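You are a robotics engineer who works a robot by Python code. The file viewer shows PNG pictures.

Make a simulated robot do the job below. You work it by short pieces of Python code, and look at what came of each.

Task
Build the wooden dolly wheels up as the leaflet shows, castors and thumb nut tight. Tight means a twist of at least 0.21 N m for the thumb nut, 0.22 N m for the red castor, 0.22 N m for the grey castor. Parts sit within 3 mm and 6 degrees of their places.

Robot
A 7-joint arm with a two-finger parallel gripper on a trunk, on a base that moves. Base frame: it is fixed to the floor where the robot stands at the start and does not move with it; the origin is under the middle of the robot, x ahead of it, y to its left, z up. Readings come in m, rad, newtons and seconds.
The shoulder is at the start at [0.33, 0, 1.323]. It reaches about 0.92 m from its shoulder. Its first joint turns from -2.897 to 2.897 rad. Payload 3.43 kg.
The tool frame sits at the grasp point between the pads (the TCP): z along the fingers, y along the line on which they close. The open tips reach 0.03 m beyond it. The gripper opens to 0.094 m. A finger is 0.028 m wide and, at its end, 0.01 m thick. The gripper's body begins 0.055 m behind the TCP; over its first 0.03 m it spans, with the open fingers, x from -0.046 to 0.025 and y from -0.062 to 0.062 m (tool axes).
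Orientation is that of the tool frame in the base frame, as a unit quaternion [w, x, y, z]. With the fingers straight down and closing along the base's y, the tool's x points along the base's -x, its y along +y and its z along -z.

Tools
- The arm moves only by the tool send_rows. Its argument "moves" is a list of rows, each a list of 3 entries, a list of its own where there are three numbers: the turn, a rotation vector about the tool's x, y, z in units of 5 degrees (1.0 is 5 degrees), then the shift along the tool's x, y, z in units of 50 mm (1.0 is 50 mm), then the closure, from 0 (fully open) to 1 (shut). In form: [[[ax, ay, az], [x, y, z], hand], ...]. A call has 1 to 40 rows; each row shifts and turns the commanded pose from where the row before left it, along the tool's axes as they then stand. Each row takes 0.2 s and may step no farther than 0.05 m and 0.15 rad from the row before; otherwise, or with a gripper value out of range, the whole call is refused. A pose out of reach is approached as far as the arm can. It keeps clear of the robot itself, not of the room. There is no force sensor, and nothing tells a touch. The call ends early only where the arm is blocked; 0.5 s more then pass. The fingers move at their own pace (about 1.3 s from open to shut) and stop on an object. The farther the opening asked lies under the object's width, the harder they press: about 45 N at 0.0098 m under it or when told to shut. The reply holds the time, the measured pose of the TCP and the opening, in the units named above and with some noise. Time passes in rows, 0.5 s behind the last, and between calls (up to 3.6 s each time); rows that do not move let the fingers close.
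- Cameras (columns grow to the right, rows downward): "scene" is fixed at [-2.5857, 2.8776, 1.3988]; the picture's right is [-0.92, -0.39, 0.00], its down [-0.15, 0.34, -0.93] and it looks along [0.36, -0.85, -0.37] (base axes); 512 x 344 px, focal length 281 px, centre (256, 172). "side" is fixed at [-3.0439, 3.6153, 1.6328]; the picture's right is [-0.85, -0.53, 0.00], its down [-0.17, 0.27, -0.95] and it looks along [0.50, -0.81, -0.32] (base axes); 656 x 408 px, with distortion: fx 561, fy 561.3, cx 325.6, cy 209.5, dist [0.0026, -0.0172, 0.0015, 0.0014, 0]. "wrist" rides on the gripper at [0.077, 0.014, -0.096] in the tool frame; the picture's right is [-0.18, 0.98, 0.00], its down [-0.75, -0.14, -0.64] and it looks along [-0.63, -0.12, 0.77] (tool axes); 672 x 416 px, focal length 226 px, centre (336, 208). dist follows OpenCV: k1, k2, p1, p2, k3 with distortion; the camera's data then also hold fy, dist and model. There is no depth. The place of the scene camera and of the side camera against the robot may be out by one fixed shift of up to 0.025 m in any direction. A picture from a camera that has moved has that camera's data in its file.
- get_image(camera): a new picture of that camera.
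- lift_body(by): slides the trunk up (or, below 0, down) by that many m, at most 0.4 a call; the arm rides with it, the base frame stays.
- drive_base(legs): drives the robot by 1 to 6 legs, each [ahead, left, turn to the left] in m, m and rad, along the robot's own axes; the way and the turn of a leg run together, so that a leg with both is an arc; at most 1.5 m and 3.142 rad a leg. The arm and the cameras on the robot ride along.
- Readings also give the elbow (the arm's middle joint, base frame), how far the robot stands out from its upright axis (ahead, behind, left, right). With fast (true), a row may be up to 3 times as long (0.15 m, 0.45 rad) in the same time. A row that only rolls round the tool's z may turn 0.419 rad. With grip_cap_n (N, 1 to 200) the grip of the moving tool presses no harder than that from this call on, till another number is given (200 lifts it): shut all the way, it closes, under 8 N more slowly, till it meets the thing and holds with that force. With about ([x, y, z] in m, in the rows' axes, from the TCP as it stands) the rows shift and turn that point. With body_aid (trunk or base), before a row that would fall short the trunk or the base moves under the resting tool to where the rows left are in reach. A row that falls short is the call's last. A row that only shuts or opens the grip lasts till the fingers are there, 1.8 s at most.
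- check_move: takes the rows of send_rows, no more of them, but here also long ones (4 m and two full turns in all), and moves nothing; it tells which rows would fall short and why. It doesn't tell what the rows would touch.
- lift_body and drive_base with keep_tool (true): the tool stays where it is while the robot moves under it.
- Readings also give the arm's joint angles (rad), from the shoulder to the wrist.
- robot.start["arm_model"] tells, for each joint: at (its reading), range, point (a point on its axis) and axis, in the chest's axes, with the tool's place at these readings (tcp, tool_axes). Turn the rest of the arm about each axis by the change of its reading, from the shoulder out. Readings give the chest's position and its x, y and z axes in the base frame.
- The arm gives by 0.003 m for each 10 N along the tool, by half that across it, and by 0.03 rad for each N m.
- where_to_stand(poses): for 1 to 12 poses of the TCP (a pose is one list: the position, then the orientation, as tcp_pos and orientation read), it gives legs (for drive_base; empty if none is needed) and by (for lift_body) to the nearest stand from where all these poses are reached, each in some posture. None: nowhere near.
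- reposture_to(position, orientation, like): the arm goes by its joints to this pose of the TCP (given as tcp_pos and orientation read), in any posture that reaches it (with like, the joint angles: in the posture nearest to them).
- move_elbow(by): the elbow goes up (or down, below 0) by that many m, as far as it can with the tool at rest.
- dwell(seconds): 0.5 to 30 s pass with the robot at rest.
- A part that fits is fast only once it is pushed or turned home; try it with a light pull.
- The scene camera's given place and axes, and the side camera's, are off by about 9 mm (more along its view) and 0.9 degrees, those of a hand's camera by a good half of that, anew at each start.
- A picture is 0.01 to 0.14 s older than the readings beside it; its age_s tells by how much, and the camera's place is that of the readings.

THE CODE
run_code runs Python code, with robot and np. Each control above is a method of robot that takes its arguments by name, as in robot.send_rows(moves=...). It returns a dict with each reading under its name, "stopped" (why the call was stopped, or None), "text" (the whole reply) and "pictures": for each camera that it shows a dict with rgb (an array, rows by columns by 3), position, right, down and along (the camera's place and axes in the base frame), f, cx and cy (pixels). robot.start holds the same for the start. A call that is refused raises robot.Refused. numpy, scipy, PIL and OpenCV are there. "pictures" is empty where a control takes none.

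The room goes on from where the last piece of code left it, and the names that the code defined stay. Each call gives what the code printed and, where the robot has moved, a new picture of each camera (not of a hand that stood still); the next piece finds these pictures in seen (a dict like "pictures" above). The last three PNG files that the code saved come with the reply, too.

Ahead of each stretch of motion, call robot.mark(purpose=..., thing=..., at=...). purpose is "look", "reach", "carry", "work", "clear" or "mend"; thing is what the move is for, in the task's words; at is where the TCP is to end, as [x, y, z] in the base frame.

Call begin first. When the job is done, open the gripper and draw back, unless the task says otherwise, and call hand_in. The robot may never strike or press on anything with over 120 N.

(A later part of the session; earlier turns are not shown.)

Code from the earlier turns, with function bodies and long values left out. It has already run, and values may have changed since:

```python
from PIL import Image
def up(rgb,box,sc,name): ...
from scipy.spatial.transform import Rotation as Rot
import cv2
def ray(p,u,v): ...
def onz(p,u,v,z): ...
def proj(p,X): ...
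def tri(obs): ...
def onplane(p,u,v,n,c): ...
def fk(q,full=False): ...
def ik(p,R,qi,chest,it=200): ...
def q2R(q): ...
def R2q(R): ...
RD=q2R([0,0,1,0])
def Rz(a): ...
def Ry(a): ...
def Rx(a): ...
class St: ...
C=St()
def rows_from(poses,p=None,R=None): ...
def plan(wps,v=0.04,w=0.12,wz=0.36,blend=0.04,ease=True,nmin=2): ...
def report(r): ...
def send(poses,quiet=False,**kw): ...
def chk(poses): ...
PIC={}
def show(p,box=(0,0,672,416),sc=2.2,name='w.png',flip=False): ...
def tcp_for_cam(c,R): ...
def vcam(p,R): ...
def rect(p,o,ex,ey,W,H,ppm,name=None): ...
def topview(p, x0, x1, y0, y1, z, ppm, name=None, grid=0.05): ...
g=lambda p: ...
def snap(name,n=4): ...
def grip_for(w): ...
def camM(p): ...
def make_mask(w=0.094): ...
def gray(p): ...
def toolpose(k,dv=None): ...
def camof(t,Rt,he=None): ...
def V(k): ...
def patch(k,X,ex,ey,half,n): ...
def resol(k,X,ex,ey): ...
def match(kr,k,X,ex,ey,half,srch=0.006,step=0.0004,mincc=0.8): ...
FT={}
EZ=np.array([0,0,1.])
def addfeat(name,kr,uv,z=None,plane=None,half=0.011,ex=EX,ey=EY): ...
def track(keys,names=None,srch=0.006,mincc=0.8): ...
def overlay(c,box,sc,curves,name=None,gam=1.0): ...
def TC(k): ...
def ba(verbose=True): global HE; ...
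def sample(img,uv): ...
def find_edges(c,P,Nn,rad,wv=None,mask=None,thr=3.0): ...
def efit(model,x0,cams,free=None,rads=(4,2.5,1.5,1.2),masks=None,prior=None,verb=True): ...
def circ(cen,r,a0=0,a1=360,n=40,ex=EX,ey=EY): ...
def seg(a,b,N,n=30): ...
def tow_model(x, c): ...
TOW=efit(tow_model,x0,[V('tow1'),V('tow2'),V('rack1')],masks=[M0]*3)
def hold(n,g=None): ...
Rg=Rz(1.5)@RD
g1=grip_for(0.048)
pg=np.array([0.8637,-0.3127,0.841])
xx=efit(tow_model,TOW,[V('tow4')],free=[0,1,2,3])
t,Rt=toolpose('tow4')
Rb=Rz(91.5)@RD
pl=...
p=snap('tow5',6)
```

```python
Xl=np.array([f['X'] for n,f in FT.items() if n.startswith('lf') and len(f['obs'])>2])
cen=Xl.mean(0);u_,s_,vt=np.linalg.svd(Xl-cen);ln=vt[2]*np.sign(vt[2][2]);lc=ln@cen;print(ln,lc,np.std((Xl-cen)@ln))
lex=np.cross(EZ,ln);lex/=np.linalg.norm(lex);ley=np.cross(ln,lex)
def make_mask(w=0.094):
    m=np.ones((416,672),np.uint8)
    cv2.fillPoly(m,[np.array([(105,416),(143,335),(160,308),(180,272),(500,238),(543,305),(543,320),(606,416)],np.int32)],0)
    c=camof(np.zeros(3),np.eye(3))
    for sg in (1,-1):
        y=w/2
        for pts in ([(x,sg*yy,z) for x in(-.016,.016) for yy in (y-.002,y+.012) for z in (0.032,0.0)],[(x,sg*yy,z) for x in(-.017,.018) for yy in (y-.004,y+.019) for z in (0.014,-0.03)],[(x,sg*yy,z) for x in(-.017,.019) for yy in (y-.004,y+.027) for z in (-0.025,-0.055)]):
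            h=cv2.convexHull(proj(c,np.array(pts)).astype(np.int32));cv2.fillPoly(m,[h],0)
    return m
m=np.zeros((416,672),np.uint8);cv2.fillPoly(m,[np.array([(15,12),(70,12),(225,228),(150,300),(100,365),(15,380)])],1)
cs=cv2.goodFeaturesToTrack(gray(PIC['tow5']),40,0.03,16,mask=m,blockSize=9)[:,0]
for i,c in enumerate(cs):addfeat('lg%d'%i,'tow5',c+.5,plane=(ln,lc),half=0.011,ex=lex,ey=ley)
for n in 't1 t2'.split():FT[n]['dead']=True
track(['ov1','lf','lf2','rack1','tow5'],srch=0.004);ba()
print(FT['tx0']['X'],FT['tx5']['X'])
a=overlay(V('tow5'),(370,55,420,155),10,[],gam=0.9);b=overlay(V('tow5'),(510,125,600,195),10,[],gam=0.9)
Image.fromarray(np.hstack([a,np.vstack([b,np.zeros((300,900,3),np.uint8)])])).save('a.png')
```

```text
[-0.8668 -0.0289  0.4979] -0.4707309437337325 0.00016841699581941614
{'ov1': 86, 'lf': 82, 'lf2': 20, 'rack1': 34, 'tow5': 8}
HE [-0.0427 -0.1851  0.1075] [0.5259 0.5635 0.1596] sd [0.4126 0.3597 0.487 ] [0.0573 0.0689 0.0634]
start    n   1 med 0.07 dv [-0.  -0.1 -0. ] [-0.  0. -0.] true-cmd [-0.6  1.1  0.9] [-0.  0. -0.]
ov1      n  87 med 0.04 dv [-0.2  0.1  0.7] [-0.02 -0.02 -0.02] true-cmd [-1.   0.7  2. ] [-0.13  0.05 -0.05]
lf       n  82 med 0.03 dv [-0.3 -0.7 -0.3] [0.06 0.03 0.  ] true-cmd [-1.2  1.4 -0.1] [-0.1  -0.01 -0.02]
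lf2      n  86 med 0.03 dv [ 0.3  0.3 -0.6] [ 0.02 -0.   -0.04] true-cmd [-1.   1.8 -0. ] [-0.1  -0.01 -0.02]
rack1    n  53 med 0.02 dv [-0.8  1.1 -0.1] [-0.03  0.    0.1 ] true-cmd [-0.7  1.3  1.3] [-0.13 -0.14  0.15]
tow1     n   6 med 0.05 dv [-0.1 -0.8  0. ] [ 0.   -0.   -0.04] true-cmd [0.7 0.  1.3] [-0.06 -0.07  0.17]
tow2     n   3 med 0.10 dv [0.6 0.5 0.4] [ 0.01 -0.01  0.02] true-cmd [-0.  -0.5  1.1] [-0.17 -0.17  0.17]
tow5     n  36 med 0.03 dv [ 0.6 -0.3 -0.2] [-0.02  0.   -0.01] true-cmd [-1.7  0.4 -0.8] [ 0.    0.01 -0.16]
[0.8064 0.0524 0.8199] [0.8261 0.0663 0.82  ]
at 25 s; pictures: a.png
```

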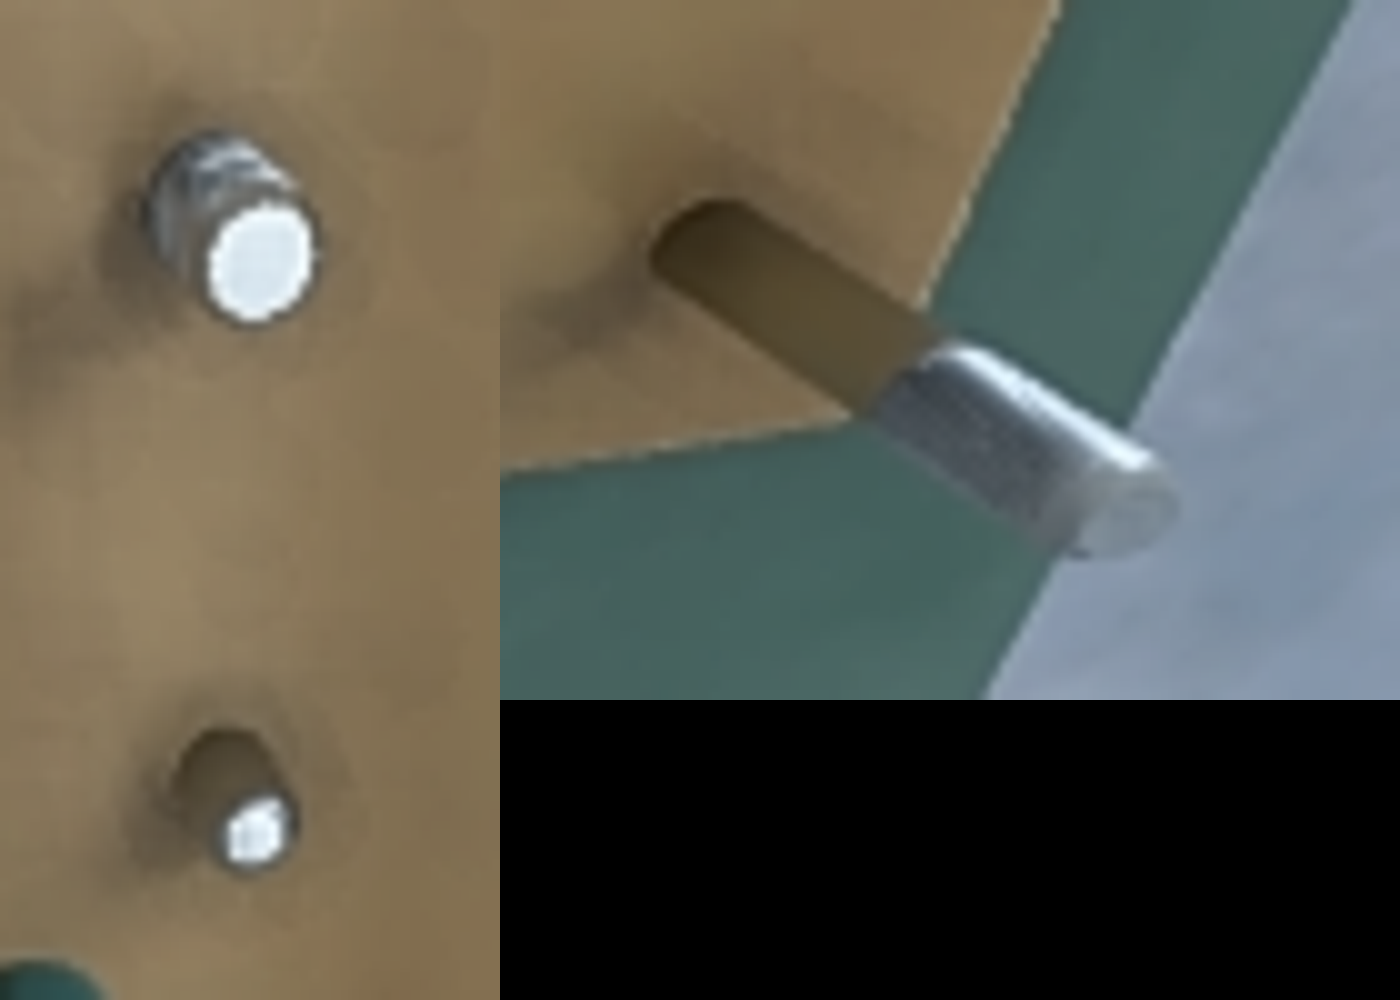

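```python
ZB=0.820
def cyl_sil(cx,cy,r,z0,z1,c,wv=None,base=True,top=None,rt=None,wt=None,n=14,sides=True):
    """outline of an upright cylinder; top='far' or 'full'"""
    d=c['position'][:2]-[cx,cy];D=np.linalg.norm(d);a=np.degrees(np.arctan2(d[1],d[0]));h=np.degrees(np.arccos(min(r/D,1)))
    out=[]
    if sides:
      for sg in (1,-1):
        N=np.array([np.cos(np.radians(a+sg*h)),np.sin(np.radians(a+sg*h)),0])
        out.append(seg(np.array([cx,cy,z0+0.001])+r*N,np.array([cx,cy,z1-0.001])+r*N,N,n)+(wv,))
    if base:out.append(circ([cx,cy,z0],r,a-h+10,a+h-10,n)+(wv,))
    if top=='far':out.append(circ([cx,cy,z1],r if rt is None else rt,a+h+10,a+360-h-10,n)+(wv if wt is None else wt,))
    if top=='full':out.append(circ([cx,cy,z1],r if rt is None else rt,0,350,2*n)+(wv if wt is None else wt,))
    return out
c5=V('tow5')
def axis_from(c,ub,ut,z=ZB):
    Xb=onz(c,*ub,z);o,d=ray(c,*ut);tt=((Xb-o)[:2]@d[:2])/(d[:2]@d[:2]);return Xb,o+tt*d
print(axis_from(c5,(391.3,75.6),(396.0,81.2)));print(axis_from(c5,(392.4,132.8),(395.5,138.2)))
print(axis_from(c5,(530.5,149.8),(572.5,175.5)))
a=overlay(V('ov1'),(285,35,335,65),14,[]);b=overlay(V('start'),(300,198,350,228),14,[])
Image.fromarray(np.hstack([a,b])).save('a.png')
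```

```text
(array([0.8129, 0.2362, 0.82  ]), array([0.8132, 0.2364, 0.8375]))
(array([0.8124, 0.2761, 0.82  ]), array([0.8122, 0.276 , 0.8311]))
(array([0.701 , 0.3083, 0.82  ]), array([0.7004, 0.3075, 0.8618]))
at 25 s; pictures: a.png
```

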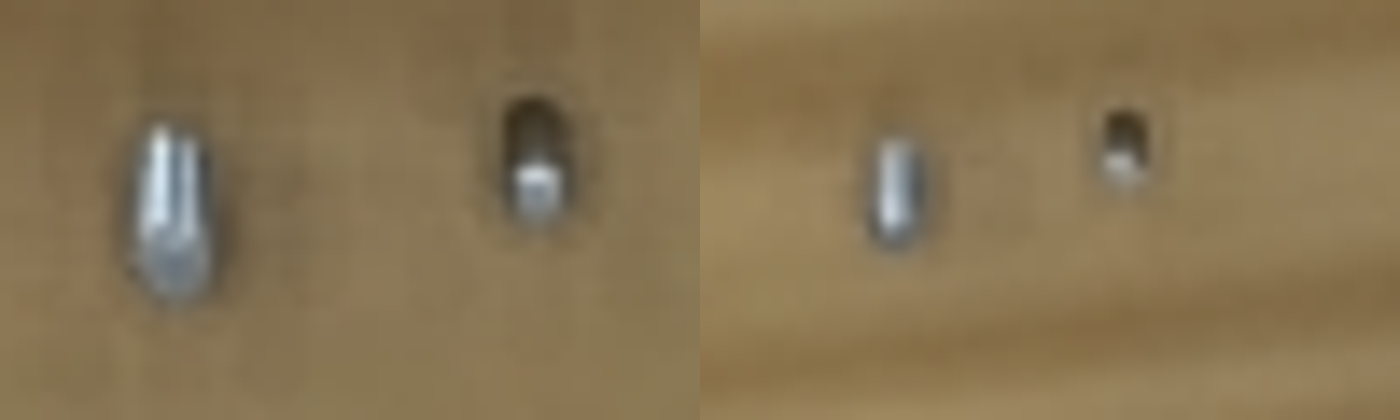

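```python
print(tri([(c5,396.0,81.2),(V('ov1'),285+175/14,35+262/14),(V('start'),300+195/14,198+224/14)]))
print(tri([(c5,395.5,138.2),(V('ov1'),285+537/14,35+197/14),(V('start'),300+423/14,198+168/14)]))
def top_model(x,c): return [circ(x[:3],x[3],0,350,30)+((.33,.33,.33),)]
s1=efit(top_model,[0.8132,0.2364,0.8375,0.003],[c5],free=[0,1,3],rads=(1.5,1));print(s1)
s2=efit(top_model,[0.8122,0.276,0.832,0.002],[c5],free=[0,1,3],rads=(1.5,1));print(s2)
# held bar in a frame that is the tool frame turned upright (x ahead, z up)
def HC(k):
    c=camof(np.zeros(3),RD);c['rgb']=PIC[k]['rgb'];return c
def tow_model6(x,c):
    Rr=Rot.from_rotvec([x[11],x[12],0]).as_matrix();o=np.array(x[:3])
    return [((P-o)@Rr.T+o,N@Rr.T,w) for P,N,w in tow_model(x,c)]
xt=np.r_[TOW,0,0];xt[:4]=[-0.0665,-0.0005,-0.024,0];xt[4:11]*=0.04/xt[5]
mk=make_mask(0.033)
H=efit(tow_model6,xt,[HC('tow5')],free=[0,1,2,3,11,12],masks=[mk]);print(H,np.degrees(H[[3,11,12]]))
H=efit(tow_model6,xt,[HC('tow5')],free=[0,1,2,3,4,6,8],masks=[mk]);print(H,np.degrees(H[[3,11,12]]))
a=overlay(HC('tow5'),(250,0,400,265),4,[(P,(0,255,0)) for P,N,w in tow_model6(H,None)])
cur=[(P,(0,255,0)) for P,N,w in cyl_sil(s1[0],s1[1],0.004,ZB,s1[2],c5,top='full')+cyl_sil(s2[0],s2[1],0.004,ZB,s2[2],c5,top='full')]
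b=overlay(c5,(370,50,420,156),10,cur)
Image.fromarray(np.hstack([a,b])).save('a.png')
```

```text
(array([0.8133, 0.2365, 0.8368]), [array([-0.5, -0. ]), array([ 0.3, -0.7]), array([-0.2,  0.3])])
(array([0.8125, 0.2762, 0.8308]), [array([-0.6,  0.3]), array([ 0.3, -0.7]), array([-0.2,  0.2])])
  fit n 30 med res 0.076
[0.8131 0.2365 0.8375 0.0031]
  fit n 29 med res 0.106
[0.8123 0.2758 0.832  0.0021]
  fit n 162 med res 0.212
[-0.0673 -0.0004 -0.0231  0.0042  0.0345  0.04    0.0046  0.1252  0.0106  0.021   0.1453  0.0224  0.0019] [0.2423 1.2826 0.1108]
  fit n 158 med res 0.105
[-0.0671 -0.0005 -0.0235  0.0053  0.0342  0.04    0.0047  0.1252  0.0107  0.021   0.1453  0.      0.    ] [0.3026 0.     0.    ]
at 25 s; pictures: a.png
```

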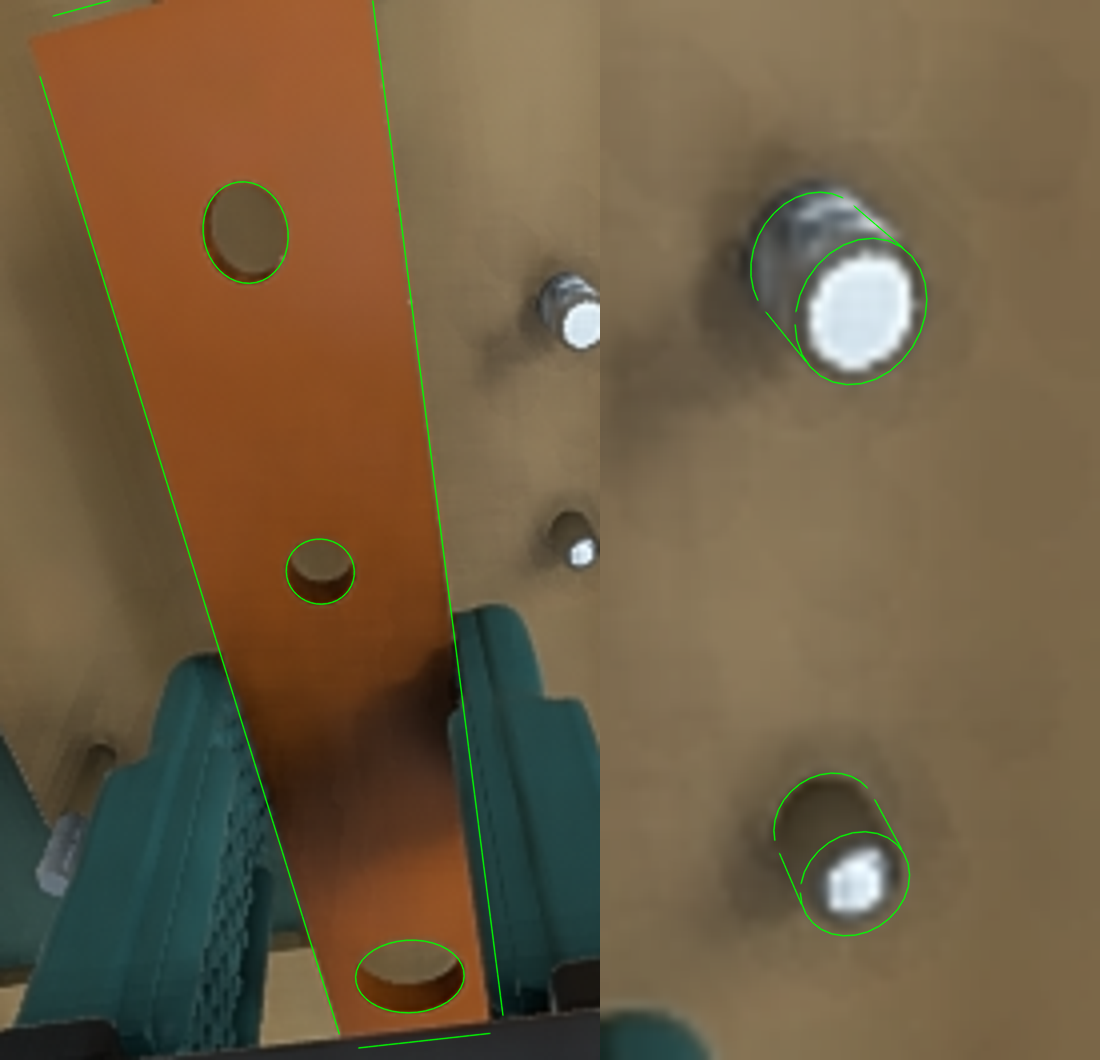

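```python
def off(k):
    t,Rt=toolpose(k);p=PIC[k];return t-p['cp'],Rot.from_matrix(Rt@p['cR'].T).as_rotvec()
dp,dr=off('tow5')
Rt_=Rz(91.45)@RD
tgt=np.array([0.8111,0.3036,0.872])-dp
r=send(plan([(tgt+[0.004,-0.002,0.008],Rt_,C.g,0.025),(tgt,Rt_,C.g,0.008)],blend=0.004))
p=snap('tow6',6)
track(['tow6'],srch=0.003);ba(2)
c6=V('tow6')
cur=[(P,(0,255,0)) for P,N,w in top_model(s1,0)+top_model(s2,0)]
overlay(c6,(280,30,360,170),7,cur,'a.png');
```

```text
t 26.7 stop None tcp [0.813  0.3026 0.8717] err mm [ 0.2 -0.6 -1.1] rot err deg [-0.24 -0.08  0.01] w 0.0331
   q [-1.422, 1.07, 1.922, 2.244, -0.972, -1.632, -2.489] chest [0.5495, 0.2711, 1.266]
{'tow6': 10}
HE [ 0.268  -0.1134 -0.2868] [0.5265 0.5767 0.1501] sd [0.383  0.3395 0.4583] [0.0533 0.0658 0.0614]
tow5     n  36 med 0.03 dv [ 0.1  0.2 -0.4] [-0.01  0.01 -0.  ] true-cmd [-2.1  0.9 -1. ] [ 0.01  0.02 -0.16]
tow6     n  10 med 0.02 dv [ 0.6 -1.   0.3] [-0.01 -0.01 -0.02] true-cmd [-1.3  1.  -0.9] [-0.03  0.01 -0.06]
at 27 s; pictures: scene, wrist, side, a.png
```

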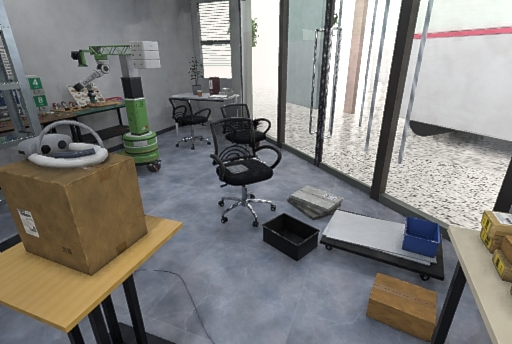

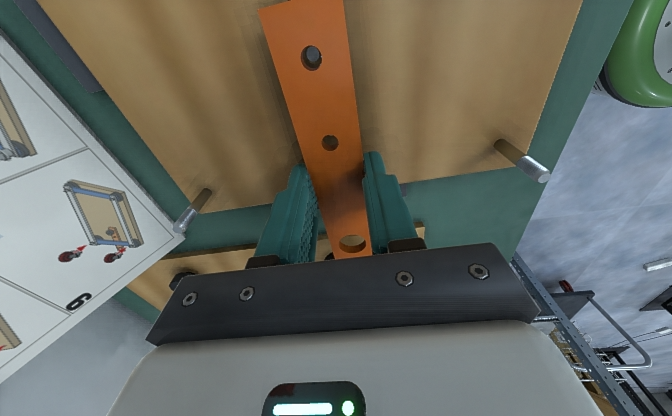

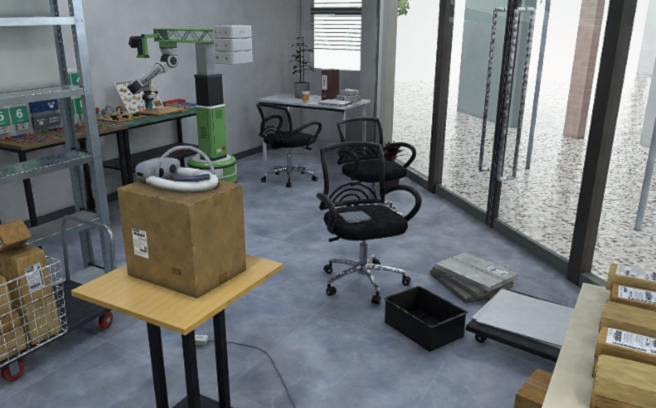

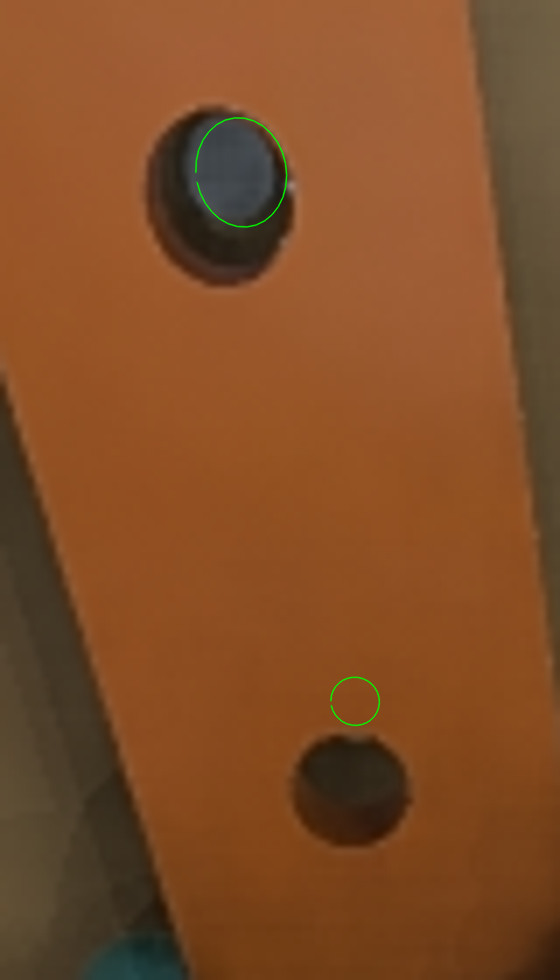

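```python
t,Rt=toolpose('tow6')
S=onz(c6,312.9,54.4,0.8372)
H=efit(tow_model6,H,[HC('tow6')],free=[0,1,2,3],masks=[mk])
h1=t+Rt@RD.T@H[:3]
print(S,h1,np.degrees(H[3]))
d=S-h1;d[2]=0
dp,dr=off('tow6')
zt=ZB+0.008-H[2]-dp[2]+0.0003
print(d,zt)
if np.linalg.norm(d)<0.0012:
    a=C.p+d
    r=send(plan([(a+[0,0,-0.002],C.R,C.g,0.003),(np.r_[a[:2],zt],C.R,C.g,0.004)],blend=0.001))
    p=snap('tow7',4);show(p,(200,0,460,270),4)
    H2=efit(tow_model6,H,[HC('tow7')],free=[0,1,2,3,11,12],masks=[mk]);print(H2[:3],np.degrees(H2[[3,11,12]]))
```

```text
fit n 169 med res 0.097
[0.8138 0.2362 0.8372] [0.8136 0.2368 0.8486] 0.3136417461297626
[ 0.0002 -0.0006  0.    ] 0.8525644871264497
t 28.4 stop None tcp [0.8135 0.3017 0.8519] err mm [ 0.5 -0.9 -0.7] rot err deg [-0.24 -0.08 -0.15] w 0.0331
   q [-1.426, 1.058, 1.969, 2.208, -0.934, -1.59, -2.477] chest [0.5495, 0.2711, 1.267]
  fit n 158 med res 0.114
[-0.0673 -0.0005 -0.0234] [ 0.3127 -0.6848 -0.0386]
at 28 s; pictures: scene, wrist, side, w.png
```

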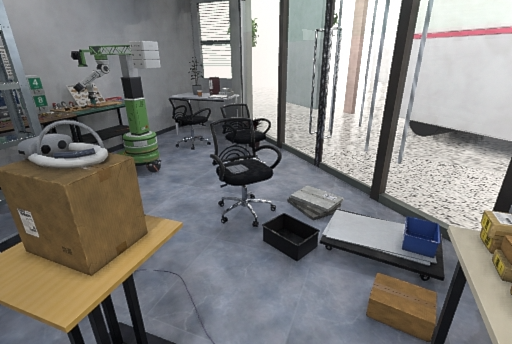

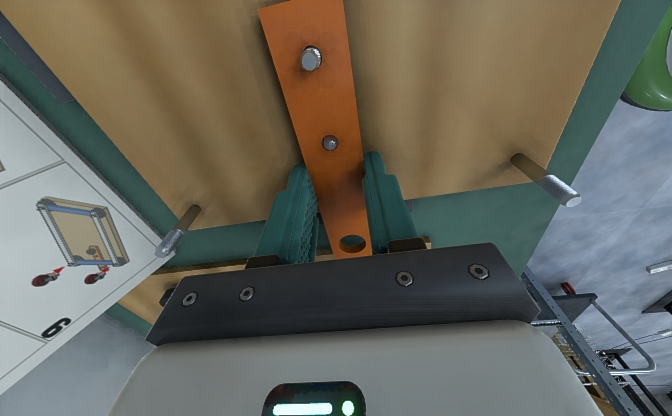

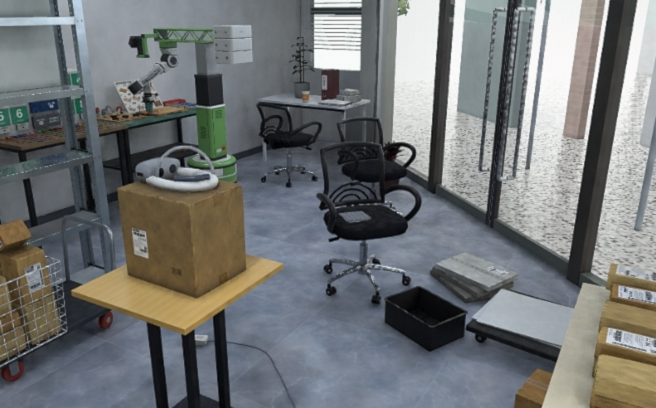

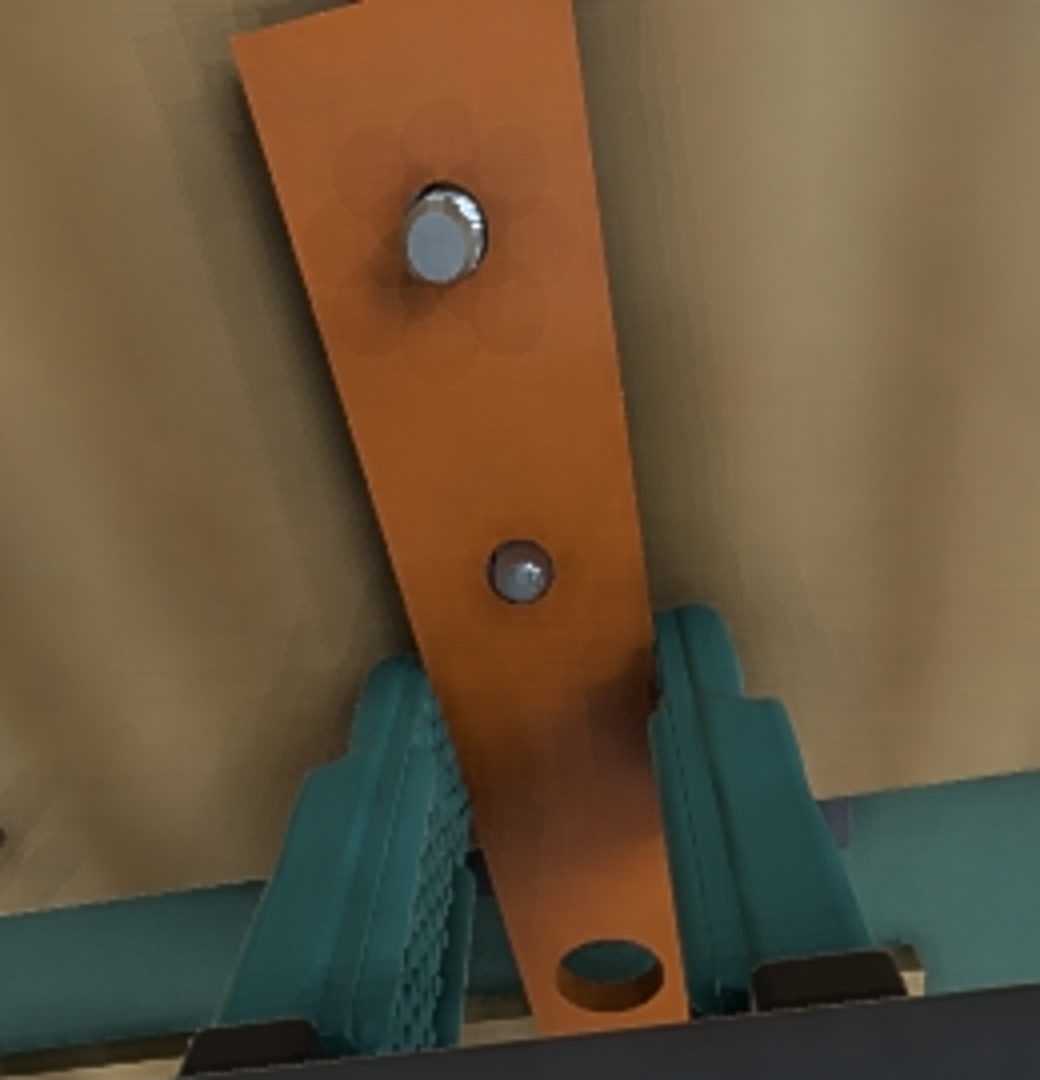

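```python
track(['tow7'],srch=0.003);ba(1)
ims=[]
for k,uv in [('start',(877/2.2,383/2.2)),('ov1',(1066/2.2,7/2.2)),('ov1',(1101/2.2,146/2.2)),('ov1',(1149/2.2,159/2.2)),('ov1',(1016/2.2,278/2.2))]:
    X=onz(V(k),*uv,0.808);print(X)
    ims.append(topview(V(k),X[0]-.018,X[0]+.018,X[1]-.018,X[1]+.018,0.808,8000,grid=0)[:287,:287])
Image.fromarray(np.hstack(ims)).save('a.png')
a=overlay(V('lf'),(262,205,372,235),13,[]);b=overlay(V('lf'),(252,150,362,175),13,[])
Image.fromarray(np.vstack([a,b])).rotate(180).save('b.png')
```

```text
{'tow7': 7}
HE [ 0.2343 -0.1093 -0.2434] [0.5247 0.5735 0.1535] sd [0.3653 0.3308 0.442 ] [0.0514 0.0648 0.0605]
tow7     n   7 med 0.02 dv [-0.2  0.1 -0.2] [-0.    0.    0.01] true-cmd [-1.3  0.7 -0.5] [-0.05 -0.03 -0.09]
[0.7551 0.4434 0.808 ]
[0.7794 0.5132 0.808 ]
[0.8735 0.5923 0.808 ]
[0.8876 0.6413 0.808 ]
[1.0084 0.5831 0.808 ]
at 28 s; pictures: a.png, b.png
```

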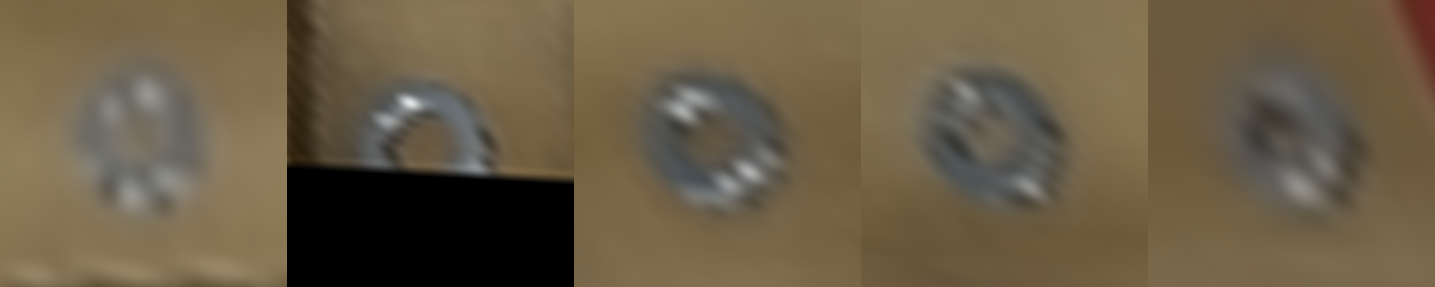

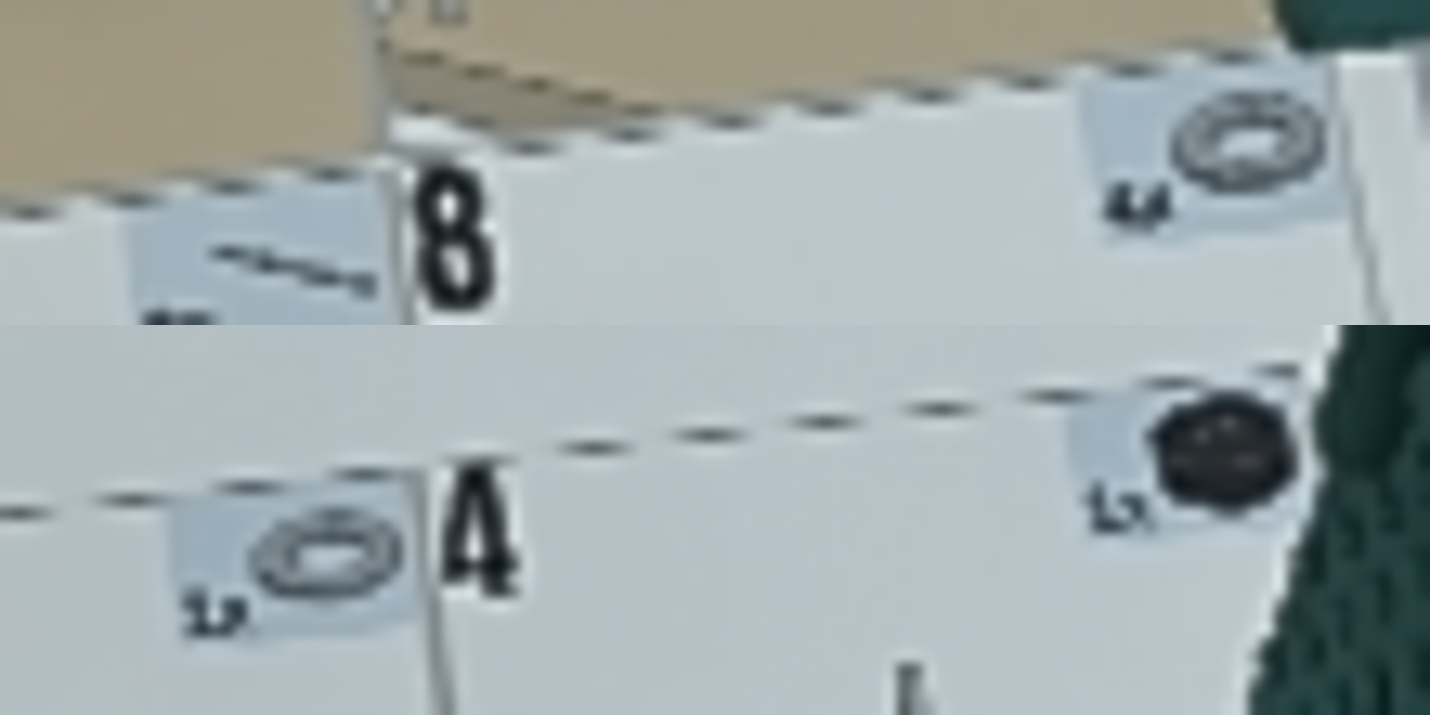

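```python
robot.mark(purpose='clear',thing='tow bar',at=list(C.p+[0,0,0.04]))
g1=grip_for(0.046)
send(hold(1,g1),quiet=True)
robot.mark(purpose='reach',thing='washer',at=[0.755,0.443,0.837])
R9=Rz(91)@RD
r=send(plan([(C.p+[0,0.005,0.04],R9,g1,0.025),(np.array([0.79,0.40,0.93]),R9,g1),(np.array([0.775,0.47,0.915]),R9,g1)]))
p=snap('w1a',6);show(p)
```

```text
t 31.1 stop None tcp [0.773  0.4709 0.9132] err mm [-2.   0.9 -1.8] rot err deg [-0.32 -0.16 -0.11] w 0.0457
   q [-1.861, 1.318, 1.88, 2.19, -1.189, -1.473, -1.974] chest [0.5494, 0.2711, 1.267]
at 31 s; pictures: scene, wrist, side, w.png
```

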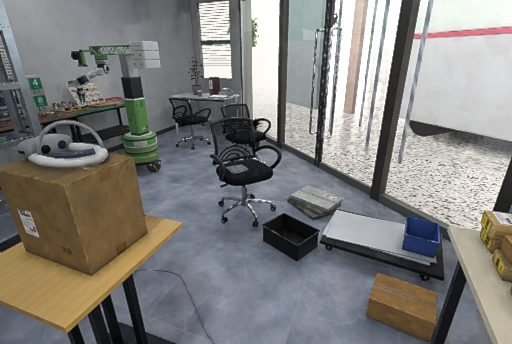

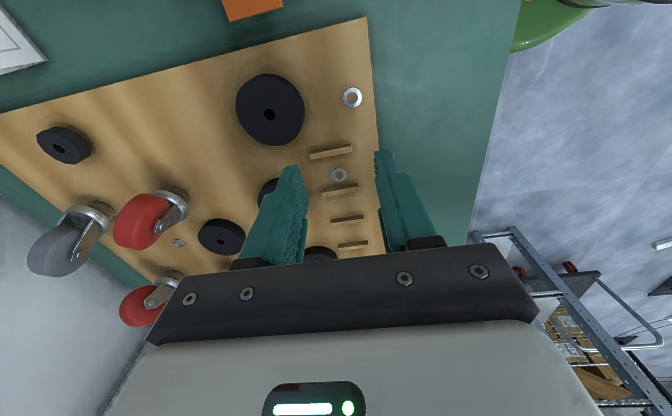

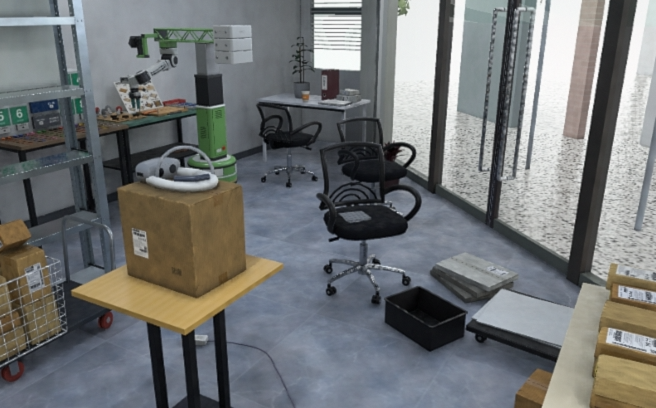

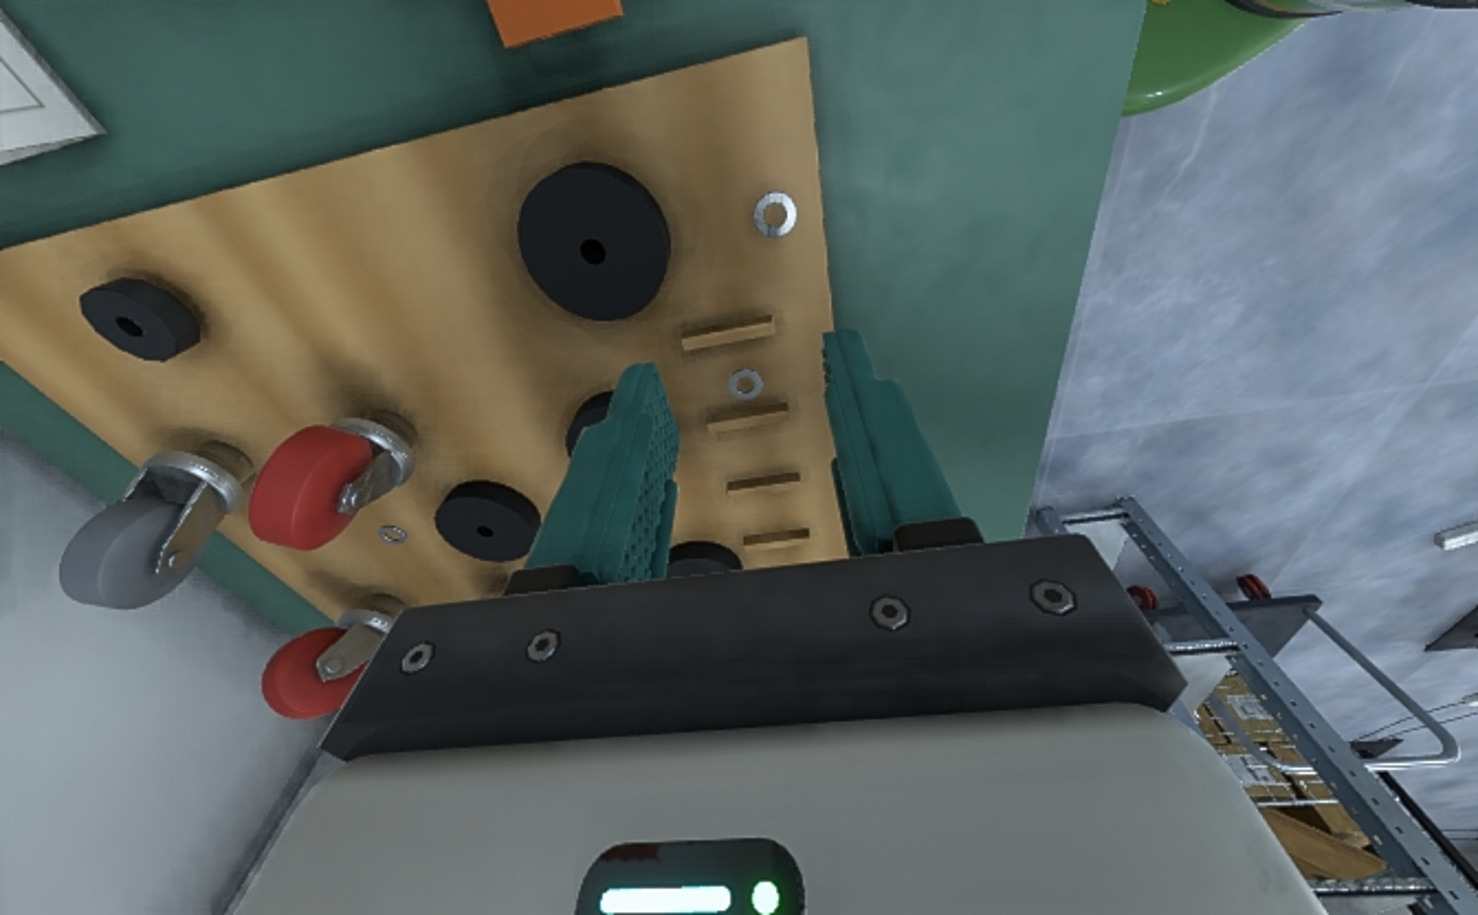

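```python
cw=V('w1a')
print(tri([(cw,352.4,97.6),(V('start'),877/2.2,383/2.2)]))
print(tri([(cw,178.5,243),(V('ov1'),1016/2.2,278/2.2)]))
print('corner',tri([(cw,807/2.2,37/2.2),(V('start'),370+(1360-1312)/8,130+(1040-712)/8)]))
print('bu1',tri([(cw,593/2.2,251/2.2),(V('ov1'),939/2.2,100/2.2),(V('start'),879/2.2,443/2.2)]))
print('bu4',tri([(cw,485/2.2,531/2.2),(V('ov1'),1050/2.2,227/2.2)]))
print('nut',tri([(cw,129/2.2,326/2.2),(V('ov1'),370+(1430-1265)/5.5,(1045-280)/5.5)]))
def washer_model(x,c):
    return [circ(x[:3],x[3],0,350,36)+((-0.6,0,1),),circ(x[:3],x[4],0,350,24)+((0.6,0,-1),)]
X=onz(cw,352.4,97.6,0.808)
w=efit(washer_model,[*X,0.008,0.0042],[cw],free=[0,1,3,4],rads=(2,1.5,1));print(w)
a=overlay(cw,(335,80,370,115),20,[(P,(0,255,0)) for P,N,_ in washer_model(w,0)])
b=overlay(cw,(30,115,100,175),11.67,[],gam=0.5)
Image.fromarray(np.hstack([a,b[:700]])).save('a.png')
overlay(cw,(15,175,215,335),7,[],'b.png',gam=0.8);
```

```text
(array([0.7553, 0.443 , 0.8075]), [array([0. , 0.6]), array([-0.2, -0. ])])
(array([1.0102, 0.5841, 0.8062]), [array([0.2, 0.2]), array([-0.2,  0.1])])
corner (array([0.739 , 0.3941, 0.8068]), [array([0.2, 1. ]), array([-0.3,  0.1])])
bu1 (array([0.8247, 0.4417, 0.818 ]), [array([-0.2,  1. ]), array([ 0.2, -0.2]), array([-0.4, -0. ])])
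bu4 (array([0.9462, 0.5853, 0.8114]), [array([0.8, 0.2]), array([-0.4,  0.4])])
nut (array([1.0147, 0.4358, 0.8275]), [array([-0.2,  0.9]), array([-0.3, -0.2])])
  fit n 60 med res 0.075
[0.7552 0.4427 0.808  0.0078 0.0045]
at 31 s; pictures: a.png, b.png
```

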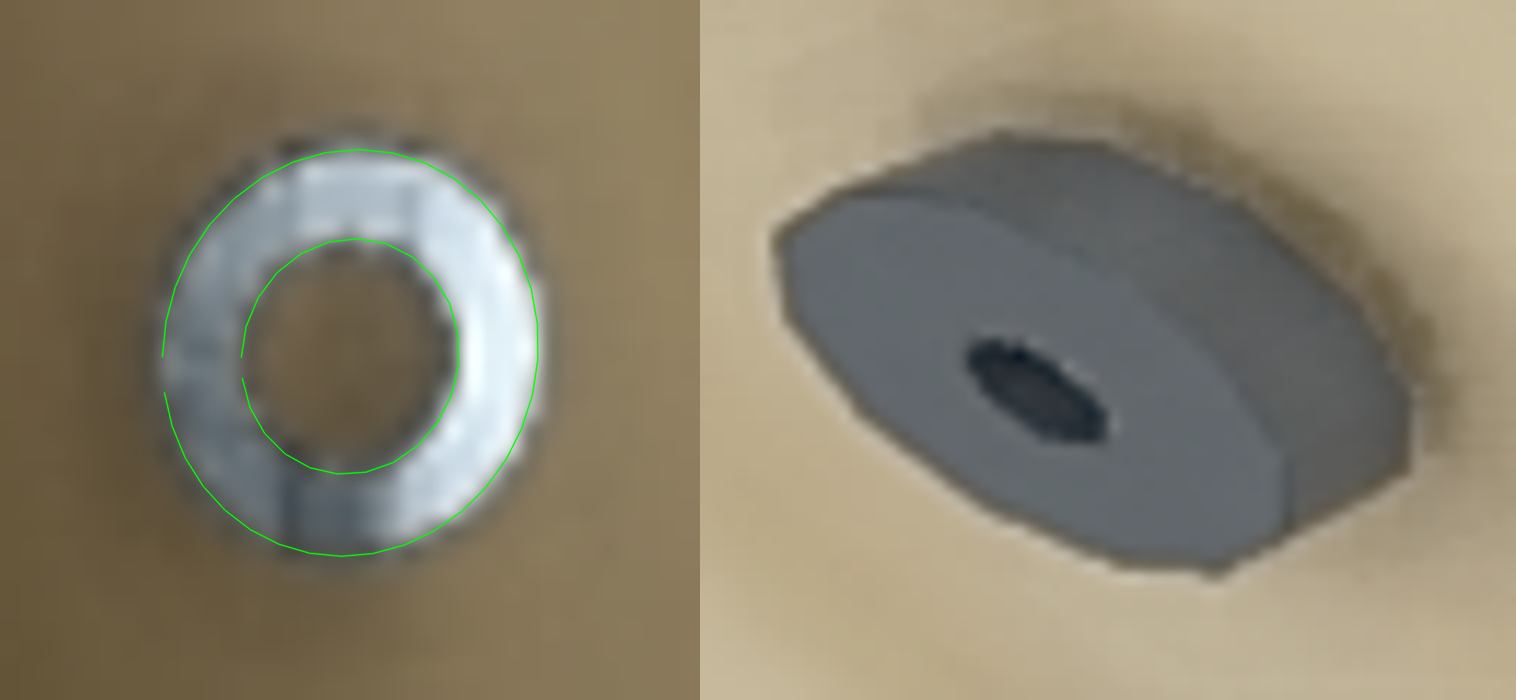

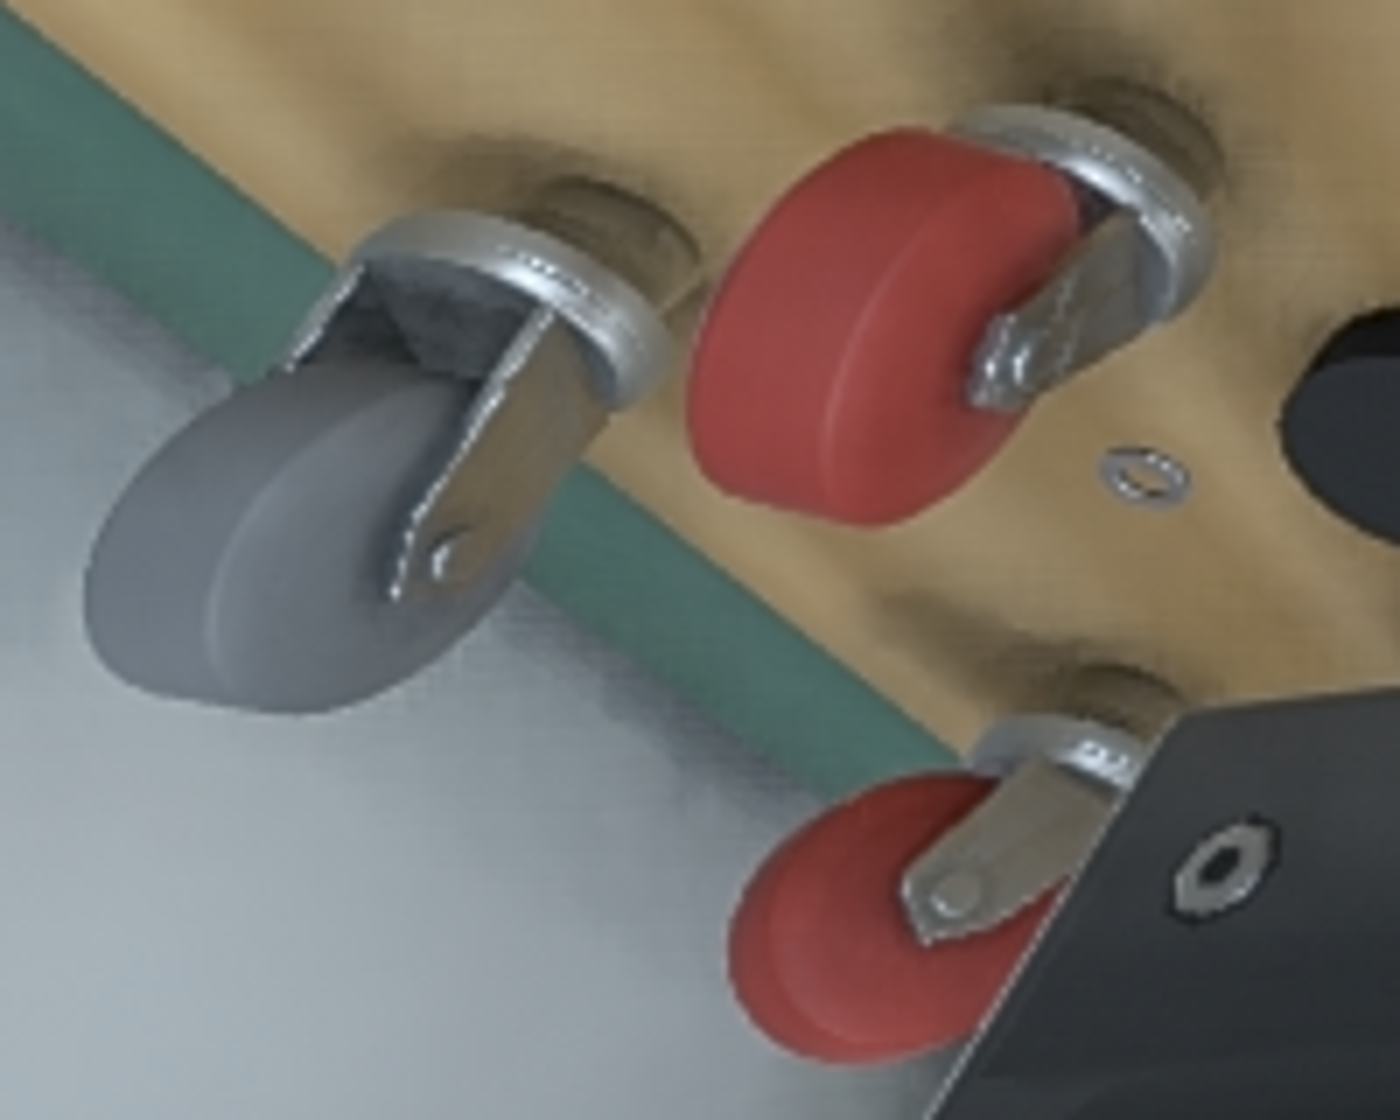

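```python
print(off('w1a'))
dp=np.array([-0.0013,0.0007,-0.0006])
g1=grip_for(0.028)
tg=np.array([0.7552,0.4428,0.846])-dp
pl=plan([(tg+[0,0,0.015],R9,g1,0.03),(tg,R9,g1,0.012)],blend=0.01);pl=[(a,b,g1) for a,b,c in pl]
r=send(pl)
p=snap('w1b',6);cb=V('w1b');print(off('w1b'))
w2=efit(washer_model,w,[cb],free=[0,1,3,4],rads=(3,2,1.5,1));print(w2)
w3=efit(washer_model,w2,[cb,cw],rads=(1.5,1));print(w3)
overlay(cb,(280,110,400,210),10,[(P,(0,255,0)) for P,N,_ in washer_model(w2,0)],'a.png');
```

```text
(array([-0.0042,  0.0011, -0.0012]), array([-0.0024, -0.0006, -0.0029]))
t 32.4 stop None tcp [0.7558 0.4412 0.8456] err mm [-0.7 -0.9 -1. ] rot err deg [-0.32 -0.16 -0.11] w 0.0281
   q [-1.881, 1.22, 2.051, 2.178, -1.007, -1.407, -2.018] chest [0.5494, 0.2711, 1.2661]
(array([-0.0017,  0.0006, -0.0018]), array([-0.0037, -0.0018, -0.0015]))
  fit n 60 med res 0.105
[0.757  0.443  0.808  0.0081 0.0043]
  fit n 78 med res 0.131
[0.7568 0.4422 0.8094 0.008  0.0042]
at 32 s; pictures: scene, wrist, side, a.png
```

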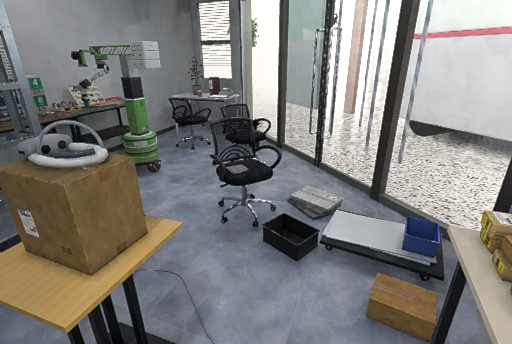

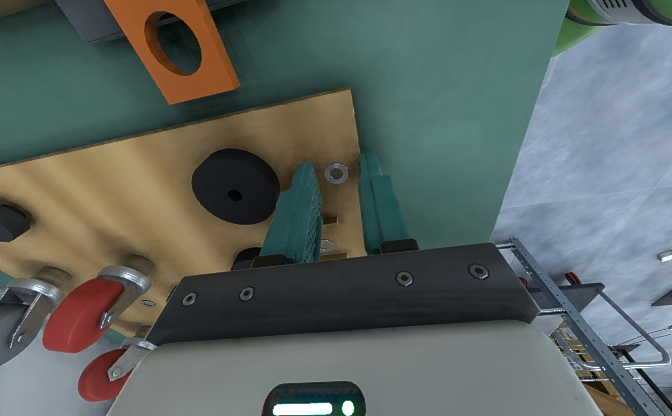

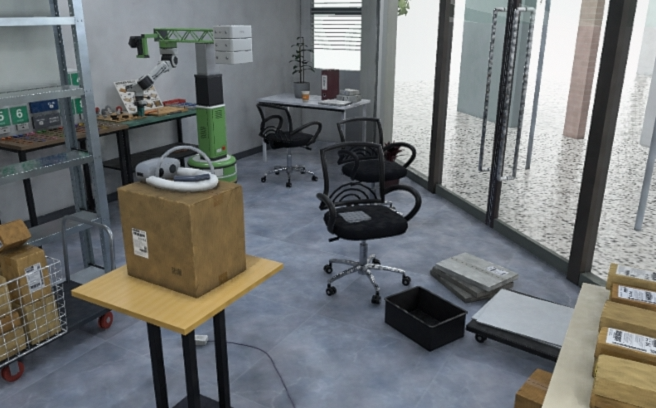

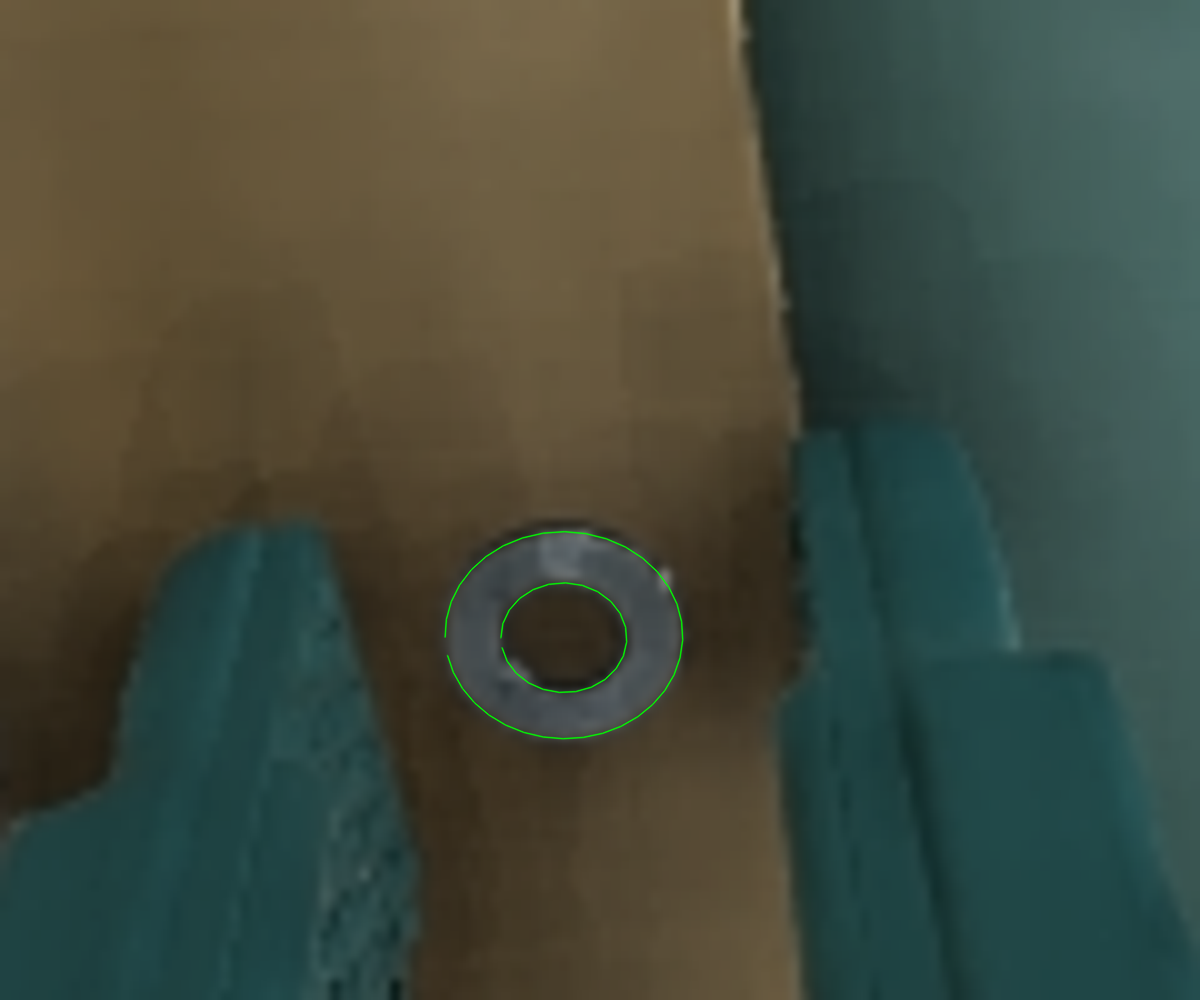

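```python
t,Rt=toolpose('w1b');X=np.array([0.757,0.4426,0.8085]);print(Rt.T@(X-t))
tg=np.array([C.p[0]+0.002,C.p[1],0.836])
r=send(plan([(tg,R9,C.g,0.005)]))
p=snap('w1c',4);cb=V('w1c');print(off('w1c'))
hc=HC('w1c');h=efit(washer_model,[0,0,-0.0284,0.008,0.0042],[hc],free=[0,1,3,4],rads=(4,2,1.5,1));print(h)
overlay(hc,(280,110,400,210),10,[(P,(0,255,0)) for P,N,_ in washer_model(h,0)],'a.png');
```

```text
[-0.     -0.0021  0.0363]
t 33.5 stop None tcp [0.7556 0.4417 0.8387] err mm [-2.9 -0.4  2.7] rot err deg [ 0.   -0.16 -0.11] w 0.0282
   q [-1.876, 1.21, 2.059, 2.164, -0.993, -1.403, -2.014] chest [0.5491, 0.2711, 1.2664]
(array([-0.0032,  0.0011,  0.0036]), array([-0.0009,  0.0009, -0.0031]))
  fit n 60 med res 0.08
[-0.0015 -0.0007 -0.0284  0.0079  0.0042]
at 34 s; pictures: scene, wrist, side, a.png
```

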